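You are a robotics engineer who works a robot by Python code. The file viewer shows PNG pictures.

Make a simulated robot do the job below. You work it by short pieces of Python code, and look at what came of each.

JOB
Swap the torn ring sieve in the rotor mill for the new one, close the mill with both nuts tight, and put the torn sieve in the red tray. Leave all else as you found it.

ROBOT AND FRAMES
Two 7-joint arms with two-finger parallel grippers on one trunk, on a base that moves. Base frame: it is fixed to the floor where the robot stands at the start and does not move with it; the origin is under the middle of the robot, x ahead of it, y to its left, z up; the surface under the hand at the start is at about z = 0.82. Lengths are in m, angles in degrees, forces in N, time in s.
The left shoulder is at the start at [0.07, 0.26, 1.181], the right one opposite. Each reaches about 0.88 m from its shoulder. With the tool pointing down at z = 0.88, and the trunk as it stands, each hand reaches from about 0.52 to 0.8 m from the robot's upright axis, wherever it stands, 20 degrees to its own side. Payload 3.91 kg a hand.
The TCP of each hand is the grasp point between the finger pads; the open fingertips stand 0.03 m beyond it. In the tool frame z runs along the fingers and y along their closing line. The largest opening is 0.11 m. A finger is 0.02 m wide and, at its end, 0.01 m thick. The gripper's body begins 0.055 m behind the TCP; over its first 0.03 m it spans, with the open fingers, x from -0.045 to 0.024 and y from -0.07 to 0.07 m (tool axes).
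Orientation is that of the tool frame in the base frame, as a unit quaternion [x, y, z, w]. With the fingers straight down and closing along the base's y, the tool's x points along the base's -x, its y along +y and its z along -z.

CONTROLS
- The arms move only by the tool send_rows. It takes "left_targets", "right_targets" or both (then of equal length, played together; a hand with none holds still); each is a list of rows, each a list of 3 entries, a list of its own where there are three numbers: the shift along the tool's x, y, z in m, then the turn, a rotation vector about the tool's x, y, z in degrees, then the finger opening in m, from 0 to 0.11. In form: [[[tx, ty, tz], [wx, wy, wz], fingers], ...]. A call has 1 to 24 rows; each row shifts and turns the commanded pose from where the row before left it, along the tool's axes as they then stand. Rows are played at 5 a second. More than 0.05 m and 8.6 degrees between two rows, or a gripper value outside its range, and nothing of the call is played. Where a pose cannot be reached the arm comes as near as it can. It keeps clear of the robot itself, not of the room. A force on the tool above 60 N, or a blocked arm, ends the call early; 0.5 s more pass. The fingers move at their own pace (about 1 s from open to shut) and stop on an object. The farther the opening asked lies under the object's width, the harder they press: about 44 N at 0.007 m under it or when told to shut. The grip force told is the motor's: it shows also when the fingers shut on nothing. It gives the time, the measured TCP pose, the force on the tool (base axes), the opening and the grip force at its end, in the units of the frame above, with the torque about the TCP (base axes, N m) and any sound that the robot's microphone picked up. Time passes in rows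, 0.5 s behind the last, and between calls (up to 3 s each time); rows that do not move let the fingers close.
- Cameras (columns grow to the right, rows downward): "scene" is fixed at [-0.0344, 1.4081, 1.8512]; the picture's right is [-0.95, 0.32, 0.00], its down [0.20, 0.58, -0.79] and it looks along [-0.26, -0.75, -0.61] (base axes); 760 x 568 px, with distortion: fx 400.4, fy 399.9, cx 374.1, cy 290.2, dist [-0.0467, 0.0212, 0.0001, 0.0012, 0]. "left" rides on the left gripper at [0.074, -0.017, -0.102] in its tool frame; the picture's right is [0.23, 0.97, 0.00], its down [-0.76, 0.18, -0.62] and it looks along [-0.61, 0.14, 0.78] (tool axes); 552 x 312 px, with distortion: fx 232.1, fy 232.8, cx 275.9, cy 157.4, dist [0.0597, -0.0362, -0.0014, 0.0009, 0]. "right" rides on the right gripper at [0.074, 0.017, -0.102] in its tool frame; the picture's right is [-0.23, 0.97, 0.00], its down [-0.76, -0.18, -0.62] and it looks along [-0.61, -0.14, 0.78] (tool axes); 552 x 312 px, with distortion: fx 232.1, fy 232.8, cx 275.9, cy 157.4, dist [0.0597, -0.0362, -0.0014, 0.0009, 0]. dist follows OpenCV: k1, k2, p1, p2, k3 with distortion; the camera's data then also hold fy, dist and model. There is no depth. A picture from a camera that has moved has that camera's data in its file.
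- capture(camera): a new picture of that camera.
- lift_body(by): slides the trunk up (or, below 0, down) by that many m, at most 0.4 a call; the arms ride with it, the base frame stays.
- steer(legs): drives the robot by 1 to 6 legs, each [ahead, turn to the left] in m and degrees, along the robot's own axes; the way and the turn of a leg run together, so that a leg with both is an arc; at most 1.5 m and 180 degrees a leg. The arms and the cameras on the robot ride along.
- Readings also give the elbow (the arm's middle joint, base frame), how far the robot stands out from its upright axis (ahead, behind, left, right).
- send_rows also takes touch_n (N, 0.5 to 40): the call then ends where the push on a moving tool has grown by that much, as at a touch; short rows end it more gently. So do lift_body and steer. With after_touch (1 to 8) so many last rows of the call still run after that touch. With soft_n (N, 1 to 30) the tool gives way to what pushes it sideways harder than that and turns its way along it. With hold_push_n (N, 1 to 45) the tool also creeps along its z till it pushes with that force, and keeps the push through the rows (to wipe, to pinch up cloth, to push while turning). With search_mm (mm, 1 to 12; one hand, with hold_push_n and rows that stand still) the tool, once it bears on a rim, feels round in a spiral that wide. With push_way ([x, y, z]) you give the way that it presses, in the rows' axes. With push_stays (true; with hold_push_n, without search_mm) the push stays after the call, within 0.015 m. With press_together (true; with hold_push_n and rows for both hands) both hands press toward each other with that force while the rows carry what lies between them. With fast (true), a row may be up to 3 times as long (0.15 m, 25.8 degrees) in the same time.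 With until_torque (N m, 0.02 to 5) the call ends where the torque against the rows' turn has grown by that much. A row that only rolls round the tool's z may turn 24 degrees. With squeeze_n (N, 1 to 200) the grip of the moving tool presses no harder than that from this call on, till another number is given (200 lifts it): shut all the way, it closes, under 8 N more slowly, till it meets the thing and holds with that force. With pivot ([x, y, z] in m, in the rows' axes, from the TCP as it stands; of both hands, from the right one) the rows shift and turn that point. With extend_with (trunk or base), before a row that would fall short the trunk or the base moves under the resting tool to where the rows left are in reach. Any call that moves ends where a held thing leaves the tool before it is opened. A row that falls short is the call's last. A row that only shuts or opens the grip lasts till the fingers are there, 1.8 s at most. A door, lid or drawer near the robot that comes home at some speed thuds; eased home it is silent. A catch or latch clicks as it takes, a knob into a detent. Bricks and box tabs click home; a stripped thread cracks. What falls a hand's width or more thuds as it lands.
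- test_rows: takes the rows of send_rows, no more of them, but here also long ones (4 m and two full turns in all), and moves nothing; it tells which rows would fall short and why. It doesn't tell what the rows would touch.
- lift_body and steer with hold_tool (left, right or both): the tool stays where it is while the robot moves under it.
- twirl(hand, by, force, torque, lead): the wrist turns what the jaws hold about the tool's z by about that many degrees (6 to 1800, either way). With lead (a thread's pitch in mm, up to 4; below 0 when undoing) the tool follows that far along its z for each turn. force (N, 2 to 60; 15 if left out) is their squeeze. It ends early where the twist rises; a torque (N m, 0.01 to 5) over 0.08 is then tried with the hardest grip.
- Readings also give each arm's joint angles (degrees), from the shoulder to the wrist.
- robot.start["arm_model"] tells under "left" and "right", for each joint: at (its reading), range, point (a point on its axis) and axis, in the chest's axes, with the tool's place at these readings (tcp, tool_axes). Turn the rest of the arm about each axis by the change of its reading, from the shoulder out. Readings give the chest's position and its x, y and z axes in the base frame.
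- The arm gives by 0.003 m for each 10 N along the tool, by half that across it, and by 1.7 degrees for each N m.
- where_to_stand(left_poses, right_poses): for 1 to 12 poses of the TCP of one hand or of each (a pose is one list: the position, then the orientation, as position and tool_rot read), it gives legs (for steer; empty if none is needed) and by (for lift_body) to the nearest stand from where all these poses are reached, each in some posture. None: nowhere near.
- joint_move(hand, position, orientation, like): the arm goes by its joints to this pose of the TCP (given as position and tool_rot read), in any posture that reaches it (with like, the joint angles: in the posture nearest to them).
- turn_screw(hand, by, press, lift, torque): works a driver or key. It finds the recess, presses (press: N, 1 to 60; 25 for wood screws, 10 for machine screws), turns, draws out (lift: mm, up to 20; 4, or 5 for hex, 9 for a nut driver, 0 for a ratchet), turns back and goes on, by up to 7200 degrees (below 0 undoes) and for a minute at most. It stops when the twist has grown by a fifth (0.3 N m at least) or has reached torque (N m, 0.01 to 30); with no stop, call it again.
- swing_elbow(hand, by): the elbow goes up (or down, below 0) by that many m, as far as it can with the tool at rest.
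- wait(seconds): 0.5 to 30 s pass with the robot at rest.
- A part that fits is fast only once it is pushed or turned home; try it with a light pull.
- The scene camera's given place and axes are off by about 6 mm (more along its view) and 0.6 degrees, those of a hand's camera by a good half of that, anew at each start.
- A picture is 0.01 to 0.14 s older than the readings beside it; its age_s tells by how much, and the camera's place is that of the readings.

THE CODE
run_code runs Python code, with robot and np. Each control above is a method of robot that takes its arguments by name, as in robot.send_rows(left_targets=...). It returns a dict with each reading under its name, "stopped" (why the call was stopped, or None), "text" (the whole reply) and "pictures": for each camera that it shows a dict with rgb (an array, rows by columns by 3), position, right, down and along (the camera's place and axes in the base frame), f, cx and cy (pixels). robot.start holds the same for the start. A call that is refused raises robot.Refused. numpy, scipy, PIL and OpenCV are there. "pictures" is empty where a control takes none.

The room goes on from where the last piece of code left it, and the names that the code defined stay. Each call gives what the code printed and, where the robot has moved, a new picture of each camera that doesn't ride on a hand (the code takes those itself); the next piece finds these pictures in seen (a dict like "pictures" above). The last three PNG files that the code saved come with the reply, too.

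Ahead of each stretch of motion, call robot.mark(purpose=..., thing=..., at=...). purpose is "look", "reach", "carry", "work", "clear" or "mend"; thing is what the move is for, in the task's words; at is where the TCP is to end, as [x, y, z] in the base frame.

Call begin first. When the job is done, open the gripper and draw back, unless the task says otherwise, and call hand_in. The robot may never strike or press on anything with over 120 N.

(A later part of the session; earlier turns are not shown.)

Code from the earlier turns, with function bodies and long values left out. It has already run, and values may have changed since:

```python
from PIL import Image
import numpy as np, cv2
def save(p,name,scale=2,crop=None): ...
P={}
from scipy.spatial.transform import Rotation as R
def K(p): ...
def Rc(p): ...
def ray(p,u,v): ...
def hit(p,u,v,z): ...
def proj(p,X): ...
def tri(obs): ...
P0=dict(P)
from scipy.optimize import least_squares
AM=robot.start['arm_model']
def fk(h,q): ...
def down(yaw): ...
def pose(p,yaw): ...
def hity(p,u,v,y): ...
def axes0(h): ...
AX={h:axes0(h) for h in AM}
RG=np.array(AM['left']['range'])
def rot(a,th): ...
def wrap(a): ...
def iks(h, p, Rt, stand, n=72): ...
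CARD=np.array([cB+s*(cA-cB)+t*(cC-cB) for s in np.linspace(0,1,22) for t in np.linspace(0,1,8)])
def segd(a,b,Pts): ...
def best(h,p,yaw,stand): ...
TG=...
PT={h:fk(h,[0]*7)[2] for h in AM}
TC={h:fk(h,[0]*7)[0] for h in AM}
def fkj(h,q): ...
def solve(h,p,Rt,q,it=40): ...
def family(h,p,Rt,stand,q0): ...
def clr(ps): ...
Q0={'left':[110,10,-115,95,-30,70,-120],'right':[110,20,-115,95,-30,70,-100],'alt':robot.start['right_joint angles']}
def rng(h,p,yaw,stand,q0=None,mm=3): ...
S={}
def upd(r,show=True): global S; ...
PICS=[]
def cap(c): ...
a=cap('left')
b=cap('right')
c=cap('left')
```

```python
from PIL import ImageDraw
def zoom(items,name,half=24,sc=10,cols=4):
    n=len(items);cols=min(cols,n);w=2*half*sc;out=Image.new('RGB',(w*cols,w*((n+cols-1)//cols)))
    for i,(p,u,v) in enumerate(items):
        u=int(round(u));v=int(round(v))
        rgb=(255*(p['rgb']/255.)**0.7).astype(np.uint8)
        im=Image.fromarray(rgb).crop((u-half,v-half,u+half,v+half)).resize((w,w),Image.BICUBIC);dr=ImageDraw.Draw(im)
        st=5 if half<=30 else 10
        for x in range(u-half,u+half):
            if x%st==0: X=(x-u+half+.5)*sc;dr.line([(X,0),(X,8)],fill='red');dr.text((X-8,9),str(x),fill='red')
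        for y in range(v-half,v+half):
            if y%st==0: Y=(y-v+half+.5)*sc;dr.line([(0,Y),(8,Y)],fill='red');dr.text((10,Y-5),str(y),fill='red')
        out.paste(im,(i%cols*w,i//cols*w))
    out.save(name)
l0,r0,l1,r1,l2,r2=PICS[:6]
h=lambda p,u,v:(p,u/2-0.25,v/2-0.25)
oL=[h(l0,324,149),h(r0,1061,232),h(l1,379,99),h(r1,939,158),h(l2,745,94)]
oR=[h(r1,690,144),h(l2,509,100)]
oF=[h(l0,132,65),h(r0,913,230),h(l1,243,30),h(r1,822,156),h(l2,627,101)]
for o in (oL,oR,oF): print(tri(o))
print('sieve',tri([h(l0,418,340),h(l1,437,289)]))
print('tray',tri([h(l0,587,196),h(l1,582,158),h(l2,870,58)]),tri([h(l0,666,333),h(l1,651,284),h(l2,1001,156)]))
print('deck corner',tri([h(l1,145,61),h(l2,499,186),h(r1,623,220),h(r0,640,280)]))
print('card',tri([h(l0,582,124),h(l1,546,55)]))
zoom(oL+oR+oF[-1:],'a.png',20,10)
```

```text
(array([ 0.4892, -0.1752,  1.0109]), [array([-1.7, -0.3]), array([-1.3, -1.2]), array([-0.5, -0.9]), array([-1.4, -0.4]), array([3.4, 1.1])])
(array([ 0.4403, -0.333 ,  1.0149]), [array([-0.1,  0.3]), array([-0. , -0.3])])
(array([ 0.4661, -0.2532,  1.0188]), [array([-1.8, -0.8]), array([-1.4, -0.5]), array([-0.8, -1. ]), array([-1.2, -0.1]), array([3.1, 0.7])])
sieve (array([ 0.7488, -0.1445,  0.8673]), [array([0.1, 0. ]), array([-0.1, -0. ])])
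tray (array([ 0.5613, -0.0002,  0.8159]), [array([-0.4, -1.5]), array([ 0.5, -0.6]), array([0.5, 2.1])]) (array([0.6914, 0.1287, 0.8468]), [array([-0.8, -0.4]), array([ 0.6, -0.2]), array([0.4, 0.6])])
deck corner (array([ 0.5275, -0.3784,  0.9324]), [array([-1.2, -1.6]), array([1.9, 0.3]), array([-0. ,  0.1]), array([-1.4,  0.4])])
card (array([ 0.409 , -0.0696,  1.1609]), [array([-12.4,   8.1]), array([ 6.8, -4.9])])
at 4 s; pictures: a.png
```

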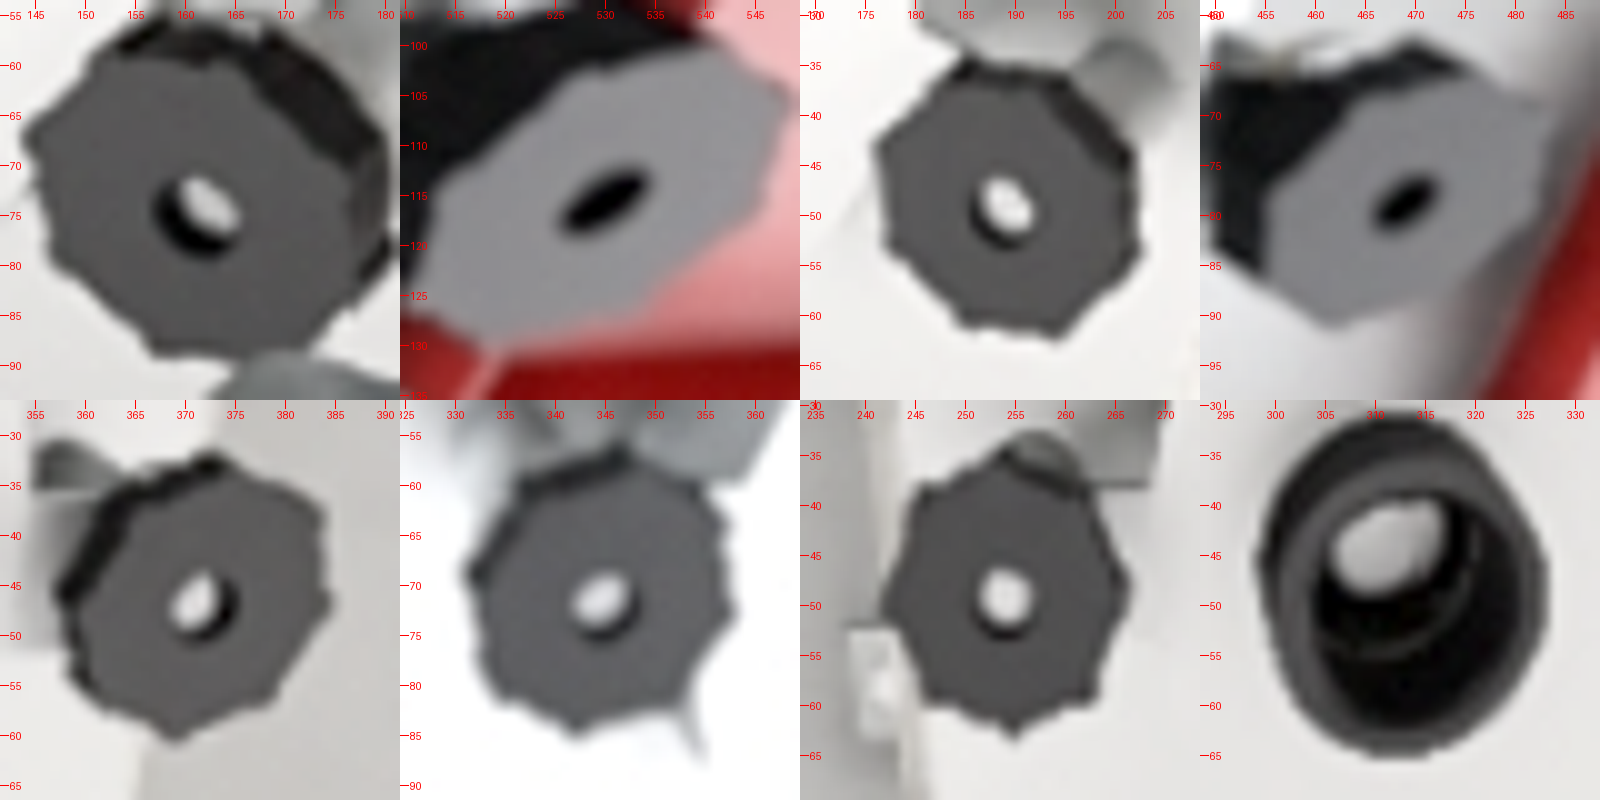

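```python
from scipy.spatial.transform import Slerp
def cur(h): return np.array(S[h+'_position']),R.from_quat(S[h+'_tool_rot'])
def yawof(h):
    x=cur(h)[1].apply([-1,0,0]);return np.degrees(np.arctan2(x[1],x[0]))
GR={'left':0.11,'right':0.11}
def plan(h,wps,yaw=None,grip=None,v=0.04,n=None,rad=0.04,turn=(0,1),gr=(0,1),Rt=None,start=None,ease=True):
    p0,R0=cur(h) if start is None else start
    pts=[p0]+[np.array(w,float) for w in wps];d=[pts[0]]
    for i in range(1,len(pts)-1):
        a,b,c=pts[i-1],pts[i],pts[i+1];la,lc=np.linalg.norm(b-a),np.linalg.norm(c-b)
        A=b+(a-b)/la*min(rad,la*(.5 if i>1 else .7));C=b+(c-b)/lc*min(rad,lc*(.5 if i<len(pts)-2 else .7))
        d+=[(1-t)**2*A+2*t*(1-t)*b+t*t*C for t in np.linspace(0,1,12)]
    d=np.array(d+[pts[-1]]);s=np.r_[0,np.cumsum(np.linalg.norm(np.diff(d,axis=0),axis=1))]+np.arange(len(d))*1e-9
    R1=Rt if Rt is not None else (R0 if yaw is None else down(yaw));rv=(R0.inv()*R1).as_rotvec()
    g0=GR[h];g1=g0 if grip is None else grip
    for N in ([n] if n else range(1,80)):
        w=np.minimum(1,np.minimum(np.arange(N)+1,N-np.arange(N))/2.5) if ease else np.ones(N)
        u=np.r_[0,np.cumsum(w)]/w.sum()
        Pp=np.c_[[np.interp(u*s[-1],s,d[:,k]) for k in range(3)]].T
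        f=np.clip((u-turn[0])/(turn[1]-turn[0]),0,1);fg=np.clip((u-gr[0])/(gr[1]-gr[0]),0,1)
        if np.linalg.norm(np.diff(Pp,axis=0),axis=1).max()<=v and np.degrees(np.diff(f).max()*np.linalg.norm(rv))<=8.3: break
    rows=[]
    for i in range(N):
        Ri=R0*R.from_rotvec(rv*f[i])
        rows.append([Ri.inv().apply(Pp[i+1]-Pp[i]).tolist(),np.degrees(rv*(f[i+1]-f[i])).tolist(),float(g1 if fg[i+1]>0 else g0)])
    return rows
def brief(r,hs=('left','right')):
    print('t',r.get('t'),'stopped',r['stopped'],{k:v for k,v in r.items() if not k.startswith(('left_','right_','chest','trunk','robot x','stands')) and k not in('t','stopped','text','pictures')})
    for h in hs:
        z=cur(h)[1].apply([0,0,1])
        print(' ',h,S[h+'_position'],'yaw %.1f'%yawof(h),'lean',np.round(np.degrees(z[:2]),2),'F',S[h+'_ft_force'],'T',S[h+'_wrist_torque'],'w',S[h+'_width'],'gf',S[h+'_gripper_force'],'q',S[h+'_joint angles'],'el',S[h+'_elbow'])
        ex={k:v for k,v in r.items() if k.startswith(h) and k[len(h)+1:] not in('position','tool_rot','ft_force','wrist_torque','width','gripper_force','joint angles','elbow')}
        if ex: print('  ',ex)
LOG=[]
def send(left=None,right=None,**kw):
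    a={}
    if left: a['left_targets']=left;GR['left']=left[-1][2]
    if right: a['right_targets']=right;GR['right']=right[-1][2]
    r=upd(robot.send_rows(**a,**kw),False);LOG.append(r);brief(r,[h for h,x in(('left',left),('right',right)) if x]);return r
def go(h,wps,kw={},**k): return send(**{h:plan(h,wps,**k)},**kw)
def test(left=None,right=None):
    a={}
    if left: a['left_targets']=left
    if right: a['right_targets']=right
    t=robot.test_rows(**a)['text'];print(len(left or right),t);return t
def still(h,n,g=None): return [[[0,0,0],[0,0,0],GR[h] if g is None else g] for _ in range(n)]
ST=(0.0805,-0.0215,-30.3,1.281)
nL=hit(l2,372,47,1.012);nR=hit(l2,254.3,49.8,1.012);print(nL,nR,np.linalg.norm(nL-nR))
rows=plan('left',[[nL[0],nL[1],1.085]],yaw=74,grip=0.06)
t=test(left=rows)
print(rng('right',[nR[0]-0.02,nR[1]-0.12,1.12],60,ST))
F=family('right',[nR[0]-0.02,nR[1]-0.12,1.12],down(60).as_matrix(),ST,Q0['right'])
q1=min(F,key=lambda f:abs(f[0][2]+123)+abs(f[0][4]+57))[0];q1[6]=wrap(q1[6]);print(q1)
q0=np.array(S['right_joint angles']);Rb=rot([0,0,1],np.radians(ST[2]));ob=np.array([ST[0],ST[1],ST[3]])
for s in np.linspace(0,1,7):
    tc,Rm,ps,J=fkj('right',q0+s*(q1-q0));print(Rb@tc+ob,Rb@Rm[:,2],Rb@ps[3]+ob)
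```

```text
[ 0.4861 -0.1802  1.012 ] [ 0.4414 -0.3336  1.012 ] 0.15983064827016702
15 every row is in reach
m20 best 1.47/0.45 [ 125   23 -126  107  -60   24 -279] hi 1.51/0.45 [ 133   17 -141  109  -44   28 -275]
[ 126.7384   21.6412 -129.3965  107.799   -57.0621   25.2153   81.3379]
[ 0.2111 -0.5764  1.2207] [ 0.0012  0.0006 -1.    ] [-0.0327 -0.5524  1.5434]
[ 0.1491 -0.6224  1.1851] [ 0.2725  0.1632 -0.9482] [-0.1566 -0.5763  1.4526]
[ 0.1748 -0.6032  1.1118] [ 0.4607  0.3841 -0.8002] [-0.1773 -0.6085  1.3264]
[ 0.2668 -0.5341  1.0693] [ 0.4493  0.6001 -0.6618] [-0.0958 -0.6437  1.241 ]
[ 0.3523 -0.4475  1.0669] [ 0.2591  0.6828 -0.6831] [ 0.0379 -0.6582  1.2474]
[ 0.3979 -0.4045  1.0766] [ 0.0596  0.4899 -0.8698] [ 0.156  -0.6259  1.3434]
[ 0.4214 -0.4536  1.12  ] [ 0.  0. -1.] [ 0.2101 -0.5341  1.4811]
at 4 s; pictures: scene
```

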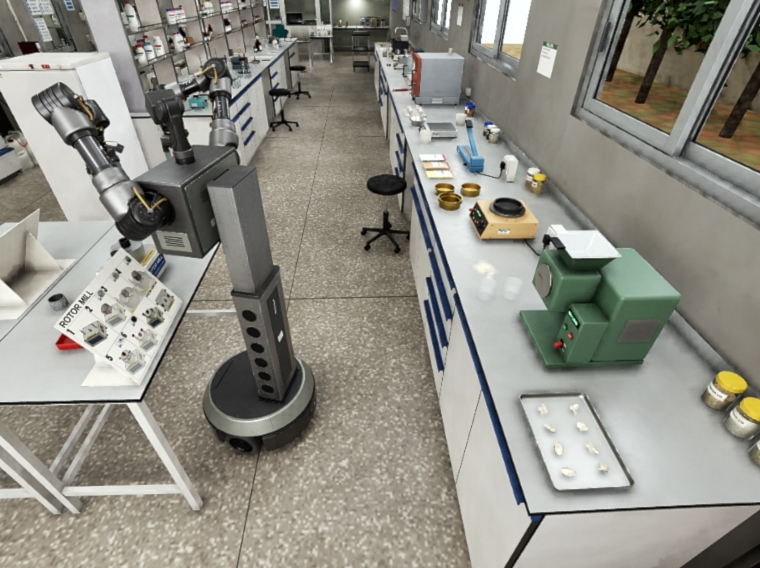

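```python
robot.mark(purpose='reach',thing='left nut',at=[float(nL[0]),float(nL[1]),1.085])
send(left=rows)
l3=cap('left')
tp=[0.405,-0.47,1.14]
robot.mark(purpose='reach',thing='right nut',at=tp)
try:
    r=upd(robot.joint_move(hand='right',position=tp,orientation=down(60).as_quat().tolist(),like=[128,24,-129,108,-57,28,80]),False);brief(r)
except robot.Refused as e: print('refused',e)
r3=cap('right')
save(l3,'a.png',2.5);save(r3,'b.png',2.5)
```

```text
t 7.5 stopped None {"left joints allow a turn about the tool's z of": [120.0, -230.0]}
  left [0.4888, -0.1806, 1.0852] yaw 73.9 lean [-0.02 -0.16] F [0.0, 0.0, -0.3] T [0.01, 0.0, 0.0] w 0.0599 gf 0.1 q [122.6, 6.5, -119.7, 117.1, -53.0, 18.1, -57.8] el [0.5646, 0.016, 1.4722]
   {"left joints allow a turn about the tool's z of": [120.0, -230.0]}
refused it found no way there; nothing moved
at 7 s; pictures: scene, a.png, b.png
```

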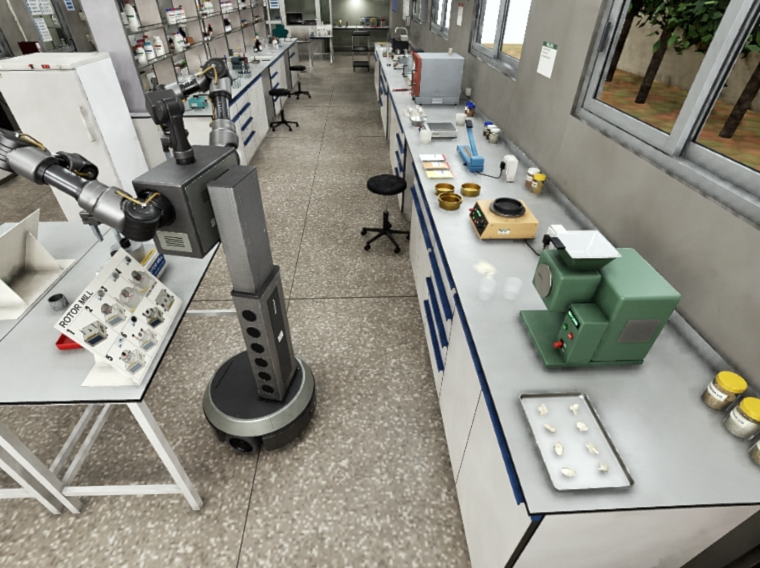

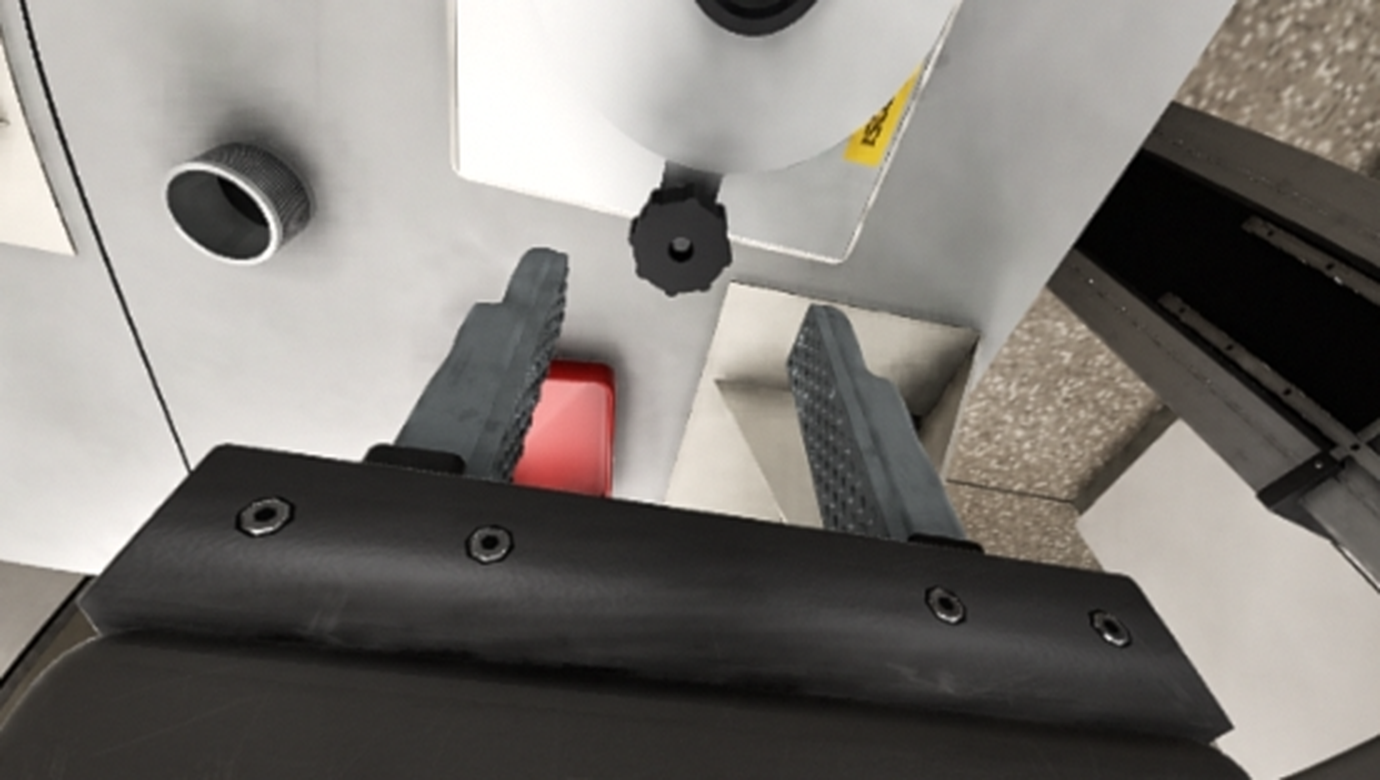

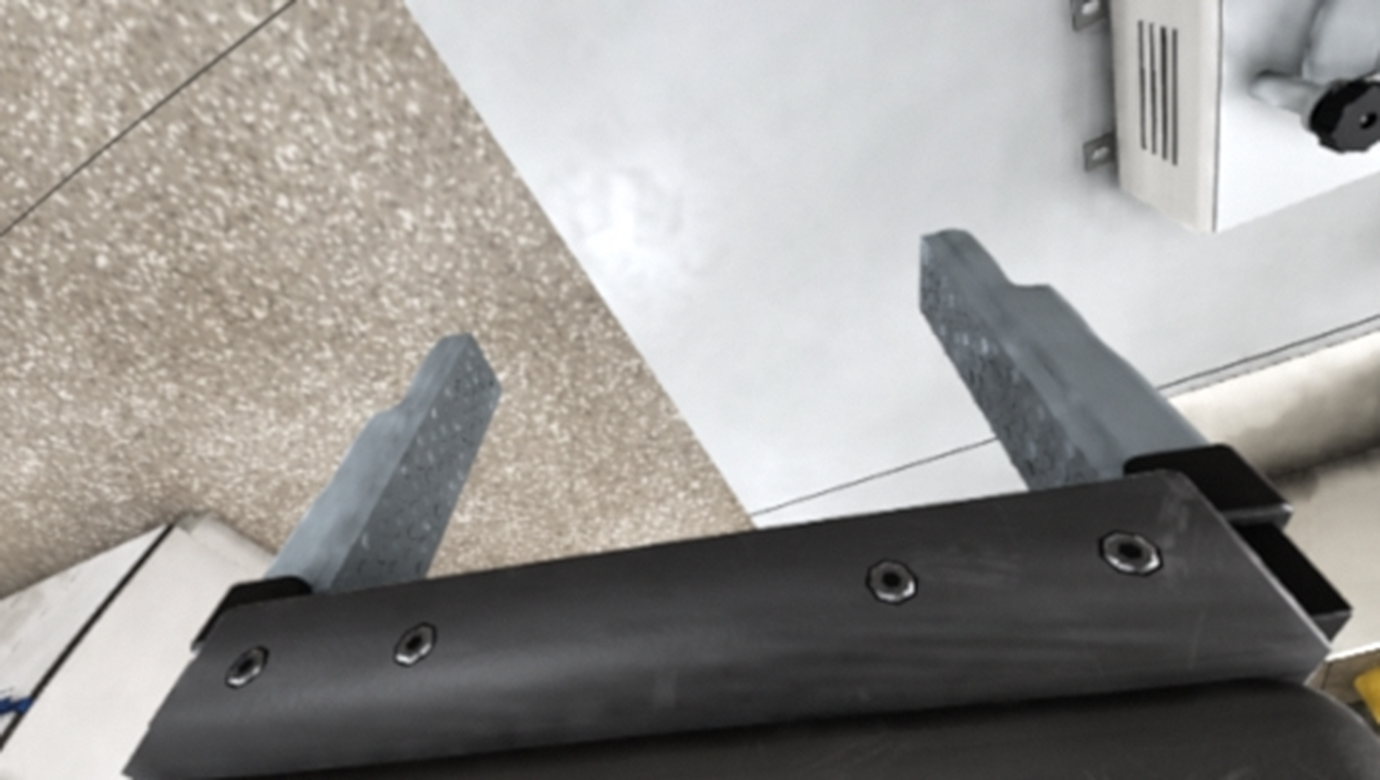

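```python
for p in PICS:
    Rt=R.from_quat(p['rot']);print(p['id'],p['cam'],p['position'],Rt.inv().apply(p['position']-p['tcp']),Rt.inv().apply(p['along']),Rt.inv().apply(p['right']))
def fkpos(h):
    tc,Rm,ps=fk(h,S[h+'_joint angles']);A=np.array(S['chest axes']).T
    return A@tc+S['chest position']
print(fkpos('left'),S['left_position'],S['chest position'],fkpos('right'),S['right_position'])
print(LOG[-1]['text'])
zoom([(l3,272,97),(l3,215,112),(l3,325,135)],'a.png',28,9)
```

```text
0 left [ 0.379  -0.0777  1.256 ] [ 0.0729 -0.016  -0.1026] [-0.6068  0.1422  0.782 ] [ 0.2274  0.9738 -0.0006]
1 right [ 0.3195 -0.3956  1.2233] [ 0.0739  0.0184 -0.1022] [-0.6065 -0.143   0.7821] [-0.2294  0.9733  0.    ]
2 left [ 0.3805 -0.079   1.3536] [ 0.0747 -0.018  -0.1008] [-0.6078  0.1411  0.7814] [ 0.2261  0.9741 -0.0001]
3 right [ 0.3191 -0.3964  1.3227] [ 0.0754  0.019  -0.1037] [-0.6069 -0.1447  0.7815] [-0.2307  0.973   0.001 ]
4 left [ 0.368  -0.2798  1.3556] [ 0.0738 -0.016  -0.1015] [-0.6071  0.1424  0.7818] [0.2286 0.9735 0.0001]
5 right [ 0.1556 -0.523   1.3236] [ 0.0733  0.0175 -0.1024] [-0.6071 -0.1412  0.7821] [-0.2263  0.9741  0.0003]
6 left [ 0.4844 -0.2547  1.1875] [ 0.0727 -0.0164 -0.1021] [-0.6062  0.1439  0.7822] [ 0.2271  0.9738 -0.0033]
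7 right [ 0.1549 -0.5243  1.3218] [ 0.0748  0.0164 -0.1012] [-0.6079 -0.1392  0.7816] [-0.2261  0.9741 -0.0024]
[ 0.488  -0.1807  1.0857] [0.4888, -0.1806, 1.0852] [0.0807, -0.0222, 1.2804] [ 0.2113 -0.5776  1.2209] [0.2111, -0.5763, 1.2206]
t: 7.5
left_position: [0.4888, -0.1806, 1.0852]
left_tool_rot: [-0.601, 0.799, -0.001, -0.001]
left_ft_force: [0.0, 0.0, -0.3]
left_wrist_torque: [0.01, 0.0, 0.0]
left_width: 0.0599
left_gripper_force: 0.1
left_joint angles: [122.6, 6.5, -119.7, 117.1, -53.0, 18.1, -57.8]
left_elbow: [0.5646, 0.016, 1.4722]
right_position: [0.2111, -0.5763, 1.2206]
right_tool_rot: [0.262, 0.965, 0.0, 0.0]
right_ft_force: [0.1, 0.3, 0.8]
right_wrist_torque: [-0.02, 0.04, -0.02]
right_width: 0.1101
right_gripper_force: 0.1
right_joint angles: [-14.9, 135.8, 21.4, 123.3, -62.4, 35.6, 147.4]
right_elbow: [-0.0309, -0.5505, 1.5451]
left joints allow a turn about the tool's z of: [120.0, -230.0]
trunk travel left (down, up): [-0.791, 0.149]
robot x, y, heading: [0.0772, -0.0254, -30.5]
stands out: [0.492, 0.284, 0.354, 0.598]
chest position: [0.0807, -0.0222, 1.2804]
chest axes: [[0.8635, -0.5044, -0.0002], [0.5044, 0.8635, 0.0001], [0.0001, -0.0002, 1.0]]
at 7 s; pictures: a.png
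```

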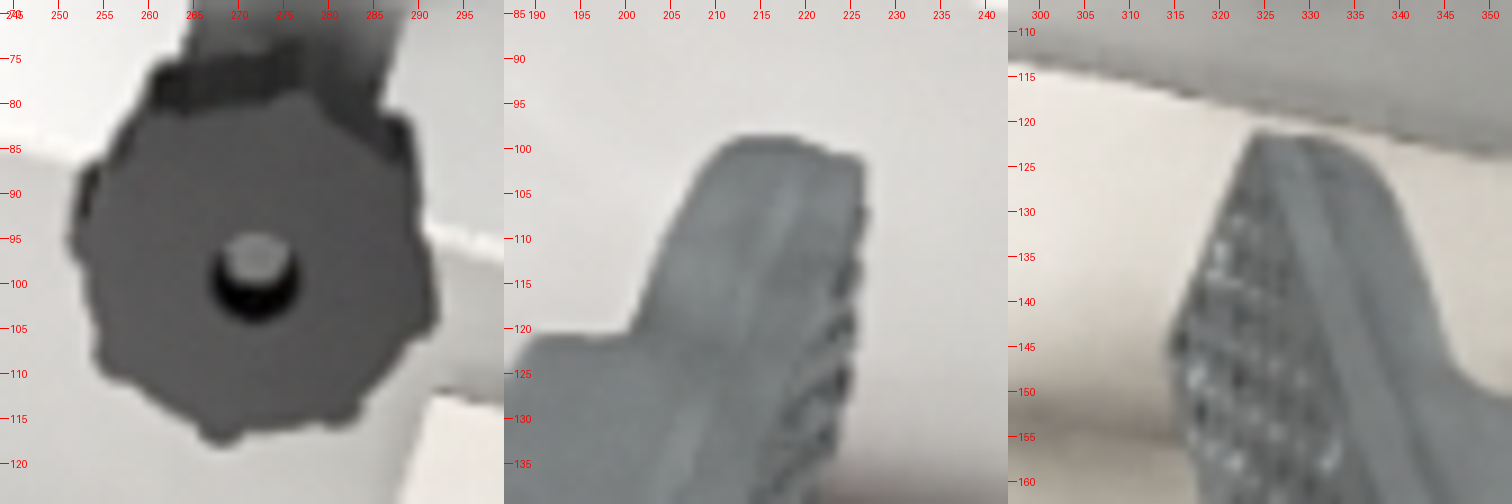

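```python
CH=np.array([0.0806,-0.0219,1.2808]);CHR=rot([0,0,1],np.radians(-30.31))
CO={'left':np.array([0.074,-0.017,-0.102]),'right':np.array([0.074,0.017,-0.102])}
def camR(h):
    s=1 if h=='left' else -1
    a=np.array([-0.6069,0.1420*s,0.7820]);r_=np.array([0.2277*s,0.9737,0]);a/=np.linalg.norm(a);r_-=a*(r_@a);r_/=np.linalg.norm(r_)
    return np.array([r_,np.cross(a,r_),a])
def fkpose(h):
    tc,Rm,ps=fk(h,S[h+'_joint angles']);return CHR@tc+CH,R.from_matrix(CHR@Rm)
def toolpose(p):
    h=p['cam'];Rt=R.from_matrix(Rc(p).T@camR(h));Rs=[Rt,R.from_quat(p['rot'])];ps=[p['position']-Rt.apply(CO[h]),p['tcp']]
    if 'fk' in p: ps.append(p['fk'][0]);Rs.append(p['fk'][1])
    return np.mean(ps,0),R.concatenate(Rs).mean()
def cap(c):
    r=robot.capture(camera=c);p=r['pictures'][c]
    if c!='scene':
        p['tcp']=np.array(S[c+'_position']);p['rot']=np.array(S[c+'_tool_rot']);p['fk']=fkpose(c);p['w']=S[c+'_width']
    p['cam']=c;PICS.append(p);p['id']=len(PICS)-1
    return p
l3['fk']=fkpose('left');r3['fk']=fkpose('right')
CAL={'left':np.zeros(6),'right':np.zeros(6)}
def cam(p,cal=None,tool=False,dp=None):
    h=p['cam'];cal=CAL[h] if cal is None else cal
    if 'tp' not in p: p['tp']=toolpose(p)
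    t,Rt=(np.zeros(3),R.identity()) if tool else p['tp']
    if dp is not None: t=t+dp[:3];Rt=R.from_rotvec(dp[3:])*Rt
    M=Rt.apply(R.from_rotvec(cal[3:]).apply(camR(h)))
    return {**p,'position':t+Rt.apply(CO[h]+cal[:3]),'right':M[0],'down':M[1],'along':M[2]}
print(toolpose(l3)[0])
print(tri([(cam(l3),271.7,99.2),(cam(l2),371.6,46.9)]),hit(cam(l3),271.7,99.2,1.012),hit(cam(l2),371.6,46.9,1.012))
print(tri([(cam(r3),547,48),(cam(l2),254.1,49.8)]))
ct=cam(l3,tool=True)
print(proj(ct,[[0.01,-0.03,0.03],[-0.01,-0.03,0.03],[0.01,0.03,0.03],[-0.01,0.03,0.03]]))
print(proj(ct,[[0.01,-0.055,0.03],[-0.01,-0.055,0.03],[0.01,0.055,0.03],[-0.01,0.055,0.03]]))
print(proj(cam(r3,tool=True),[[0.01,-0.055,0.03],[-0.01,-0.055,0.03],[0.01,0.055,0.03],[-0.01,0.055,0.03]]))
print([hit(ct,u,v,0.03) for u,v in [(226.3,101),(324,121),(314.5,144)]])
zoom([(l1,175,105),(l1,360,145),(r3,187,150),(r3,378,108),(r3,530,48),(r2,530,48)],'a.png',24,10,3)
```

```text
[ 0.4883 -0.1801  1.0855]
(array([ 0.4903, -0.1756,  1.0037]), [array([ 1.5, -3.7]), array([2.3, 0.7])]) [ 0.4914 -0.1762  1.012 ] [ 0.4856 -0.181   1.012 ]
(array([ 0.4406, -0.3339,  1.0135]), [array([-0. ,  0.1]), array([ 0. , -0.1])])
[[230.5515  97.4709]
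 [227.3006 125.75  ]
 [324.8148 117.7815]
 [314.4087 142.9687]]
[[187.2966  87.8462]
 [187.5894 117.7601]
 [361.3373 125.3832]
 [348.3065 149.5462]]
[[190.637  125.4248]
 [203.6144 149.5549]
 [364.7183  87.7529]
 [364.4009 117.7068]]
[array([ 0.0071, -0.0323,  0.03  ]), array([0.0077, 0.0303, 0.03  ]), array([-0.0108,  0.0303,  0.03  ])]
at 7 s; pictures: a.png
```

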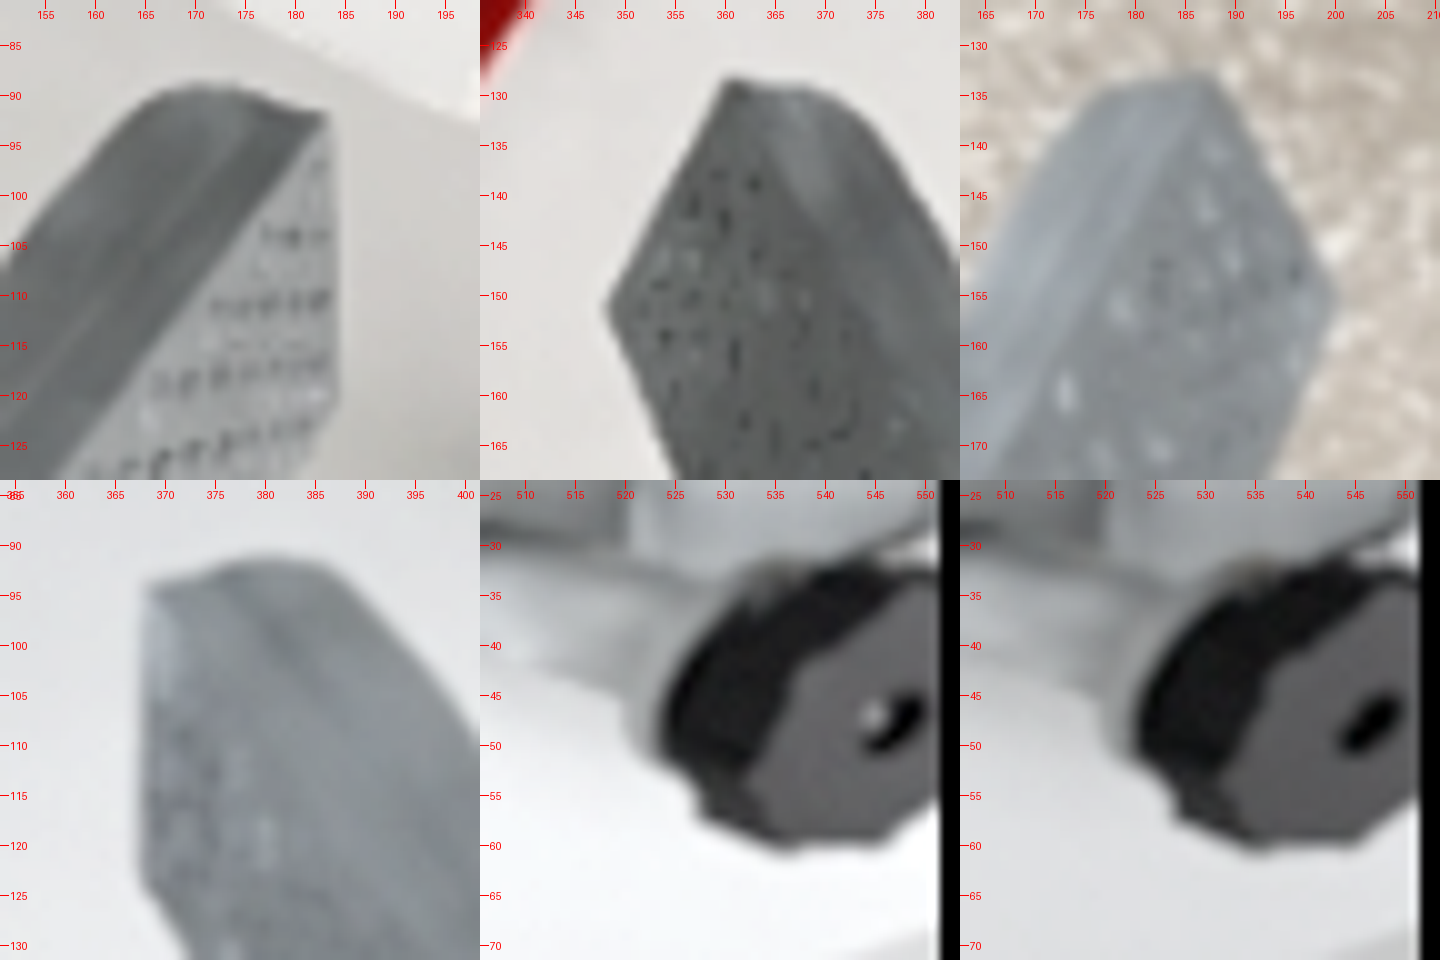

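```python
zoom([h(l1,212,412),h(l1,391,435),h(l1,757,484),h(l1,888,502),h(r1,198,533),h(r1,332,515),h(r1,713,465),h(r1,904,442)],'a.png',14,14,4)
zoom([h(l0,418,335),h(l1,437,285),h(l2,745,265),h(l1,402,186),h(l2,720,183),h(l2,499,186),h(l1,145,61),(l3,183,70),(l3,336,104),(r3,486,92),h(r1,623,220),h(r0,640,280)],'b.png',18,10,4)
zoom([h(l0,80,278),h(l1,140,235),h(l2,484,334),h(r0,544,409),h(r1,545,358),h(l0,539,72),h(l1,542,48),(l3,293,113),(l3,30,101),h(l1,456,353),h(r0,607,180),h(r1,598,142),(r3,441,61),h(r0,628,33),h(r1,613,16),(r3,436,5)],'c.png',12,12,6)
```

```text
at 7 s; pictures: a.png, b.png, c.png
```

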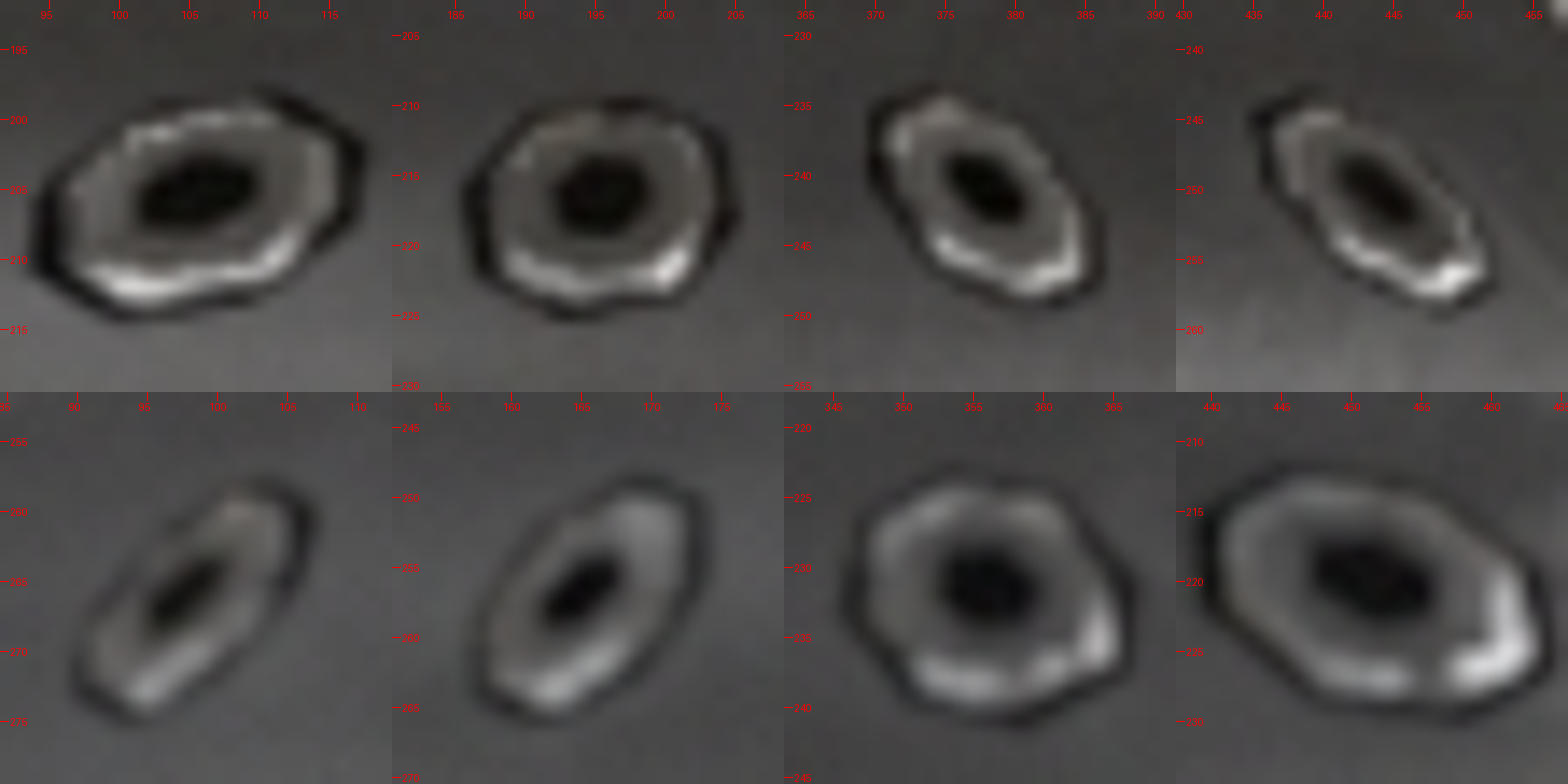

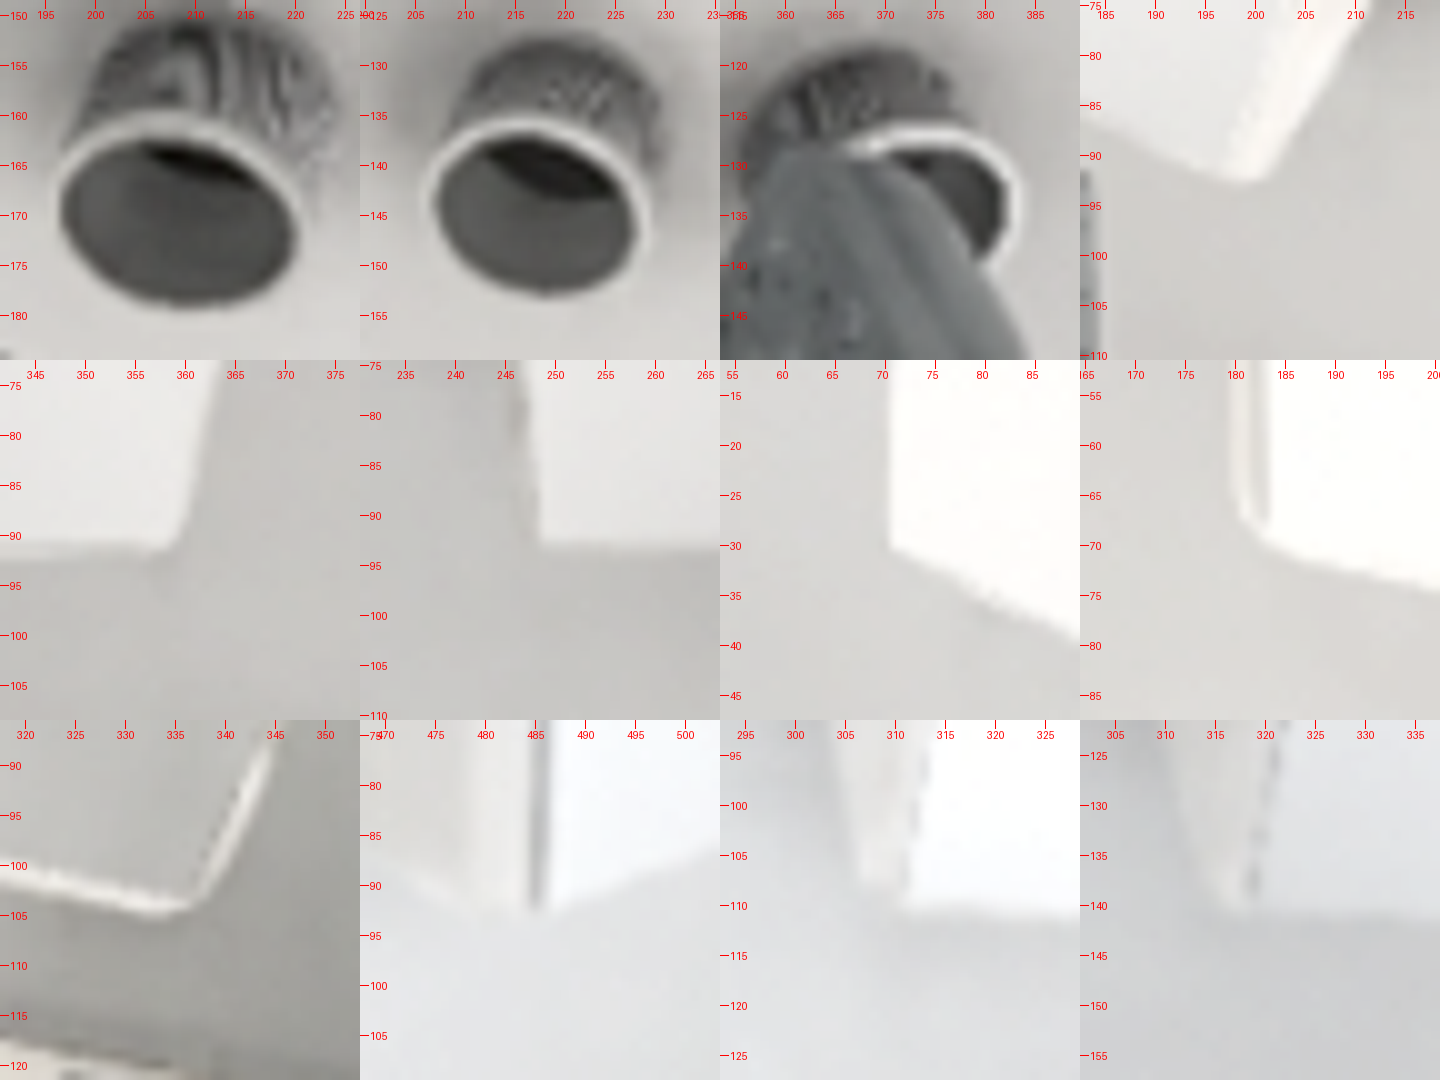

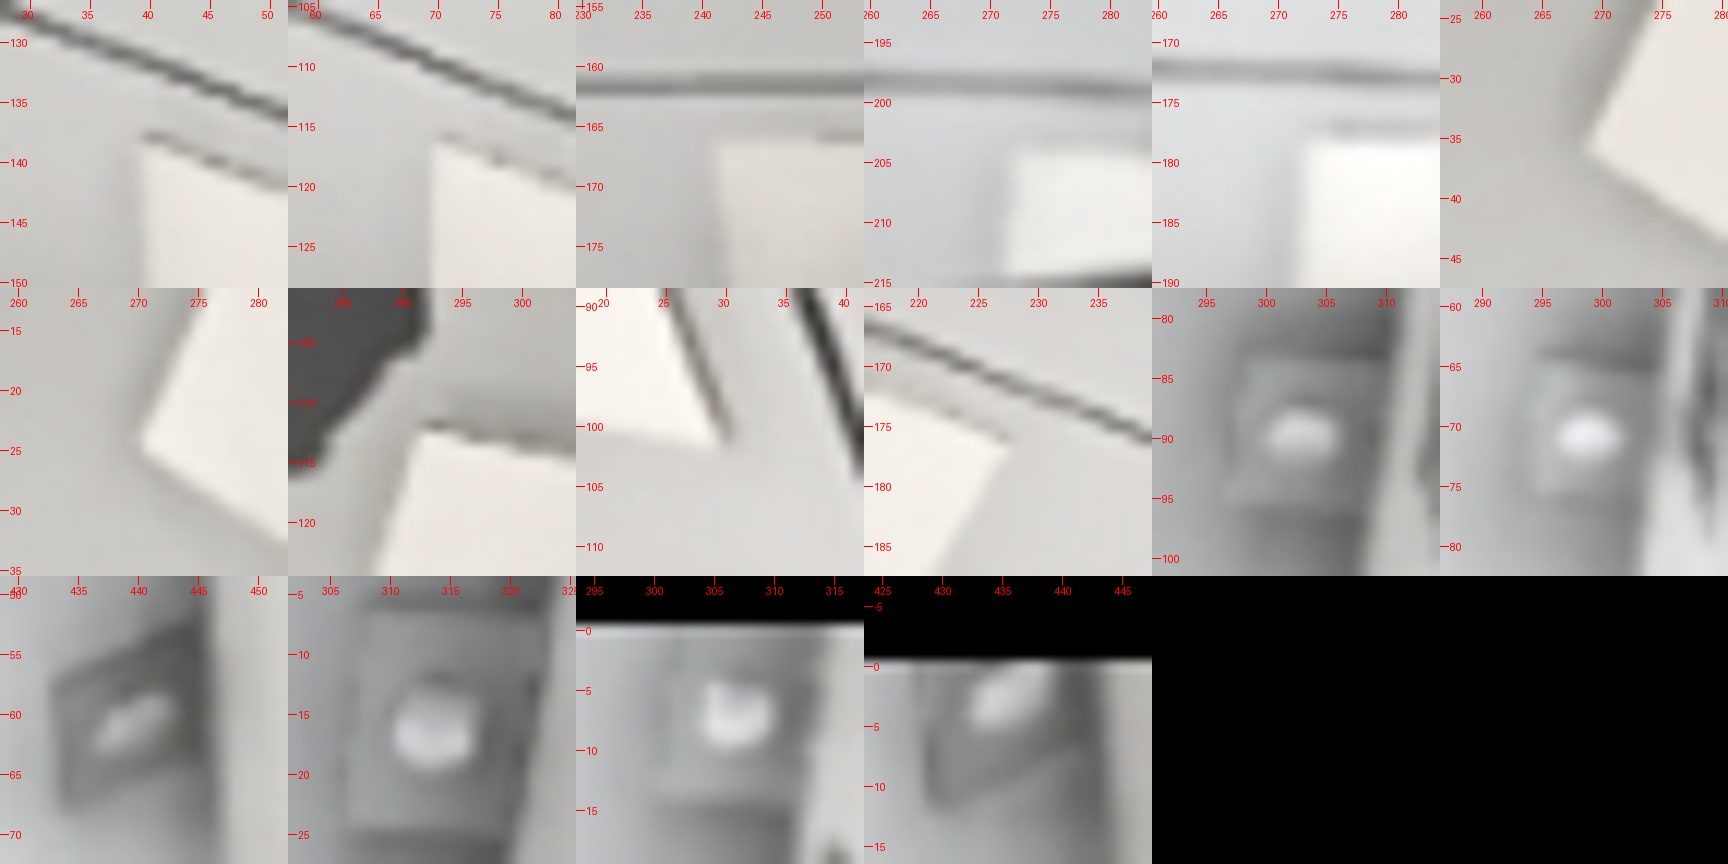

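```python
OBS={
'nutL':[(l0,160.9,75.2),(r0,529.8,115.7),(l1,188.7,49.8),(r1,469,78.8),(l2,371.6,46.9),(l3,271.7,99.2)],
'nutR':[(r1,344.8,72),(l2,254.1,49.8),(r3,546.8,47.9),(r2,546.4,48)],
'sieve':[(l0,208.3,170.8),(l1,217,144.7),(l3,87.5,85.5)],
'dk1':[(l2,248.4,93.1),(l1,70.5,30.3),(r3,485.8,92.6),(r1,311,110.6),(r0,319,140.6)],
'dk2':[(l2,359.2,91.7),(l3,183,70)],
'fc1':[(l0,39.4,138.2),(l1,69.5,116.1),(l2,241.2,166.3),(r0,271.8,203.8),(r1,272.3,178.2)],
'c1':[(l0,268.6,36.2),(l1,269.9,24.6),(l3,291.6,112.3)],
'fc2':[(l3,29.6,101.7),(l1,227.8,176.7)],
'ft1':[(r0,303,89.8),(r1,299,71),(r3,439.7,60.9)],
'ft2':[(r0,313.7,16.6),(r1,306.9,7.2),(r3,435.5,2.6)],
}
SCR={'left':[(105.5,205.2),(195.5,216.4),(377.8,240.8),(443.9,250.4)],'right':[(97.7,266),(165,256.7),(355.8,231.6),(451.3,219.7)]}
FING={'left':[(1,-1,.11,183.6,91.7),(-1,-1,.11,184.4,120.5),(1,1,.11,360.2,128),(-1,1,.11,347.7,151.3),(1,-1,.06,226.3,100.8),(1,1,.06,323.9,120.8),(-1,1,.06,314.2,144.5)],
'right':[(1,-1,.11,187.6,132.6),(-1,-1,.11,200.7,155.5),(1,1,.11,368,93.8),(-1,1,.11,367.3,123)]}
FP={'left':l3,'right':r3}
ZEQ=[('nutL','nutR'),('fc1','c1'),('fc1','fc2'),('ft1','ft2')]
PRI={}
def ba():
    names=list(OBS);ids=sorted({o[0]['id'] for v in OBS.values() for o in v})
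    X0=np.array([tri([(cam(p),u,v) for p,u,v in OBS[k]])[0] for k in names])
    g0=np.array([0.024,-0.065,0.042,0.022,0.0095,0,0.03]);gs=np.array([0.002,0.02,0.02,0.02,0.001,0.001,0.001])
    def res(x,show=False):
        cal={'left':x[:6],'right':x[6:12]};g=x[12:19];od=x[19:22];X=dict(zip(names,x[22:22+3*len(names)].reshape(-1,3)));dp=dict(zip(ids,x[22+3*len(names):].reshape(-1,6)))
        r=[x[:12]/np.tile([.0025]*3+[.005]*3,2),(g-g0)/gs,od/[.005,.005,.01]]+[d/([.0006]*3+[.001]*3) for d in dp.values()]
        C={i:cam(PICS[i],cal[PICS[i]['cam']],dp=dp[i]) for i in ids}
        for hh in cal:
            c=cam(FP[hh],cal[hh],True)
            e=proj(c,[[g[0],y,g[1]] for y in(-g[2],-g[3],g[3],g[2])])-SCR[hh];r.append(e.ravel()/.4)
            f=np.array(FING[hh]);e2=proj(c,np.c_[f[:,0]*g[4],f[:,1]*(f[:,2]/2+g[5]),np.full(len(f),g[6])])-f[:,3:];r.append(e2.ravel()/.5)
            if show: print(hh,np.round(e.ravel(),1),np.round(e2.ravel(),1))
        for k in names:
            es=[]
            for p,u,v in OBS[k]:
                Y=X[k] if p['id']>3 else rot([0,0,1],od[2])@X[k]+[od[0],od[1],0]
                es.append(proj(C[p['id']],Y)[0]-[u,v])
            r.append(np.ravel(es)/.5)
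            if show: print(k,X[k],np.round(np.ravel(es),1))
        r.append([(X[a][2]-X[b][2])/.0005 for a,b in ZEQ])
        for k,(m,s) in PRI.items(): r.append((X[k]-m)/s)
        return np.concatenate(r)
    x0=np.r_[CAL['left'],CAL['right'],g0,0,0,0,X0.ravel(),np.zeros(6*len(ids))]
    s=least_squares(res,x0,x_scale=0.001,loss='soft_l1',f_scale=2,max_nfev=25);x=s.x;res(x,True)
    sd=np.sqrt(np.diag(np.linalg.inv(s.jac.T@s.jac)))
    CAL['left'],CAL['right']=x[:6],x[6:12];print(CAL,x[12:22],'\nsd',sd[:12],sd[22:31])
    return dict(zip(names,x[22:22+3*len(names)].reshape(-1,3)))
W=ba();print(np.linalg.norm(W['nutL']-W['nutR']))
c3=cam(l3);zt=W['nutL'][2]
for uv in [(277,79),(288.5,87),(292,104),(282,116),(267.5,118),(254.5,109.5),(251,95),(261,80.5)]:
    d=hit(c3,*uv,zt)-W['nutL'];print(np.round(np.linalg.norm(d),4),np.round(np.degrees(np.arctan2(d[1],d[0]))))
```

```text
left [-0.1  0.  -0.   0.   0.1  0.1 -0.2 -0.3] [-0.2 -0.  -0.2 -0.2  0.1 -0.   0.3 -0.2  0.5  0.1 -0.1 -0.1 -0.2  0.4]
right [-0.1  0.   0.   0.1 -0.1 -0.2  0.   0.1] [ 0.3 -0.2  0.1  0.   0.   0.1  0.2 -0.1]
nutL [ 0.4891 -0.1752  1.0063] [ 0.2  0.2 -0.1 -0.1 -0.4 -0.2 -0.3  0.   0.7  0.5  0.4  0. ]
nutR [ 0.4414 -0.3321  1.0063] [ 0.5  0.2 -0.3  0.   0.  -0.3 -0.2  0.2]
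sieve [ 0.7476 -0.1462  0.8665] [-0.1 -0.1  0.1  0.2  0.  -0. ]
dk1 [ 0.526  -0.3794  0.9295] [ 1.  -0.1 -0.1 -0.1  0.   0.3  0.1 -0.4 -0.4  0.2]
dk2 [ 0.5794 -0.1836  0.9451] [-0.3 -0.1 -0.1  0.2]
fc1 [ 0.772  -0.5137  0.8237] [-0.2  0.   0.   0.  -0.2  0.1  0.2  0.2  0.3 -0.3]
c1 [ 0.4636 -0.0679  0.8237] [ 0.1  0.   0.2  0.   0.  -0.3]
fc2 [ 0.8932 -0.1111  0.8237] [-0.1 -0.1  0.2 -0.2]
ft1 [ 0.488  -0.3874  0.8243] [ 0.1  0.1 -0.  -0.  -0.2 -0.1]
ft2 [ 0.3834 -0.3558  0.8242] [ 0.  -0.3 -0.1  0.2  0.1  0.2]
{'left': array([ 0.0012,  0.0008,  0.0002, -0.0046,  0.0037,  0.0062]), 'right': array([ 0.0015,  0.0008,  0.0045,  0.0011, -0.0005,  0.0023])} [ 0.0237 -0.0647  0.0457  0.0251  0.0096  0.0009  0.0294 -0.0001  0.0001
  0.0003] 
sd [0.0006 0.0003 0.0011 0.0012 0.0024 0.0017 0.0006 0.0003 0.0011 0.0013
 0.0025 0.0015] [0.0007 0.0007 0.0015 0.0008 0.0006 0.0015 0.0026 0.0013 0.0036]
0.1640512308972323
0.0169 -105.0
0.0162 -145.0
0.0167 161.0
0.0174 114.0
0.018 71.0
0.0182 27.0
0.0181 -15.0
0.0179 -63.0
at 7 s; pictures: none, as the robot has not moved
```

```python
def circ(c,z,r,n=72):
    t=np.linspace(0,2*np.pi,n);return np.c_[c[0]+r*np.cos(t),c[1]+r*np.sin(t),np.full(n,z)]
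COL=['red','lime','cyan','yellow','magenta','orange','blue','white']
def over(p,curves,box,sc,gam=0.7,dots=True):
    rgb=(255*(p['rgb']/255.)**gam).astype(np.uint8)
    im=Image.fromarray(rgb).crop(box);im=im.resize((im.width*sc,im.height*sc),Image.BICUBIC);dr=ImageDraw.Draw(im);c=cam(p)
    for i,cv in enumerate(curves):
        uv=(proj(c,cv)-box[:2]+.5)*sc
        for u,v in uv: dr.ellipse([u-1,v-1,u+1,v+1],fill=COL[i%8])
    return im
nL,nR=W['nutL'],W['nutR'];MC=(nL+nR)/2
cv_=[circ(nL,1.0063,.016),circ(nL,.9943,.016),circ(nL,.984,.009),circ(MC,1.014,.019),circ(MC,.985,.019),circ(MC,.985,.065,200),circ(nR,.9943,.016),circ(nR,.984,.009)]
over(r0,cv_,(340,20,552,160),7).save('a.png')
over(l0,cv_,(10,0,200,110),8).save('b.png')
over(r3,cv_,(480,0,552,80),12).save('c.png')
```

```text
at 7 s; pictures: a.png, b.png, c.png
```

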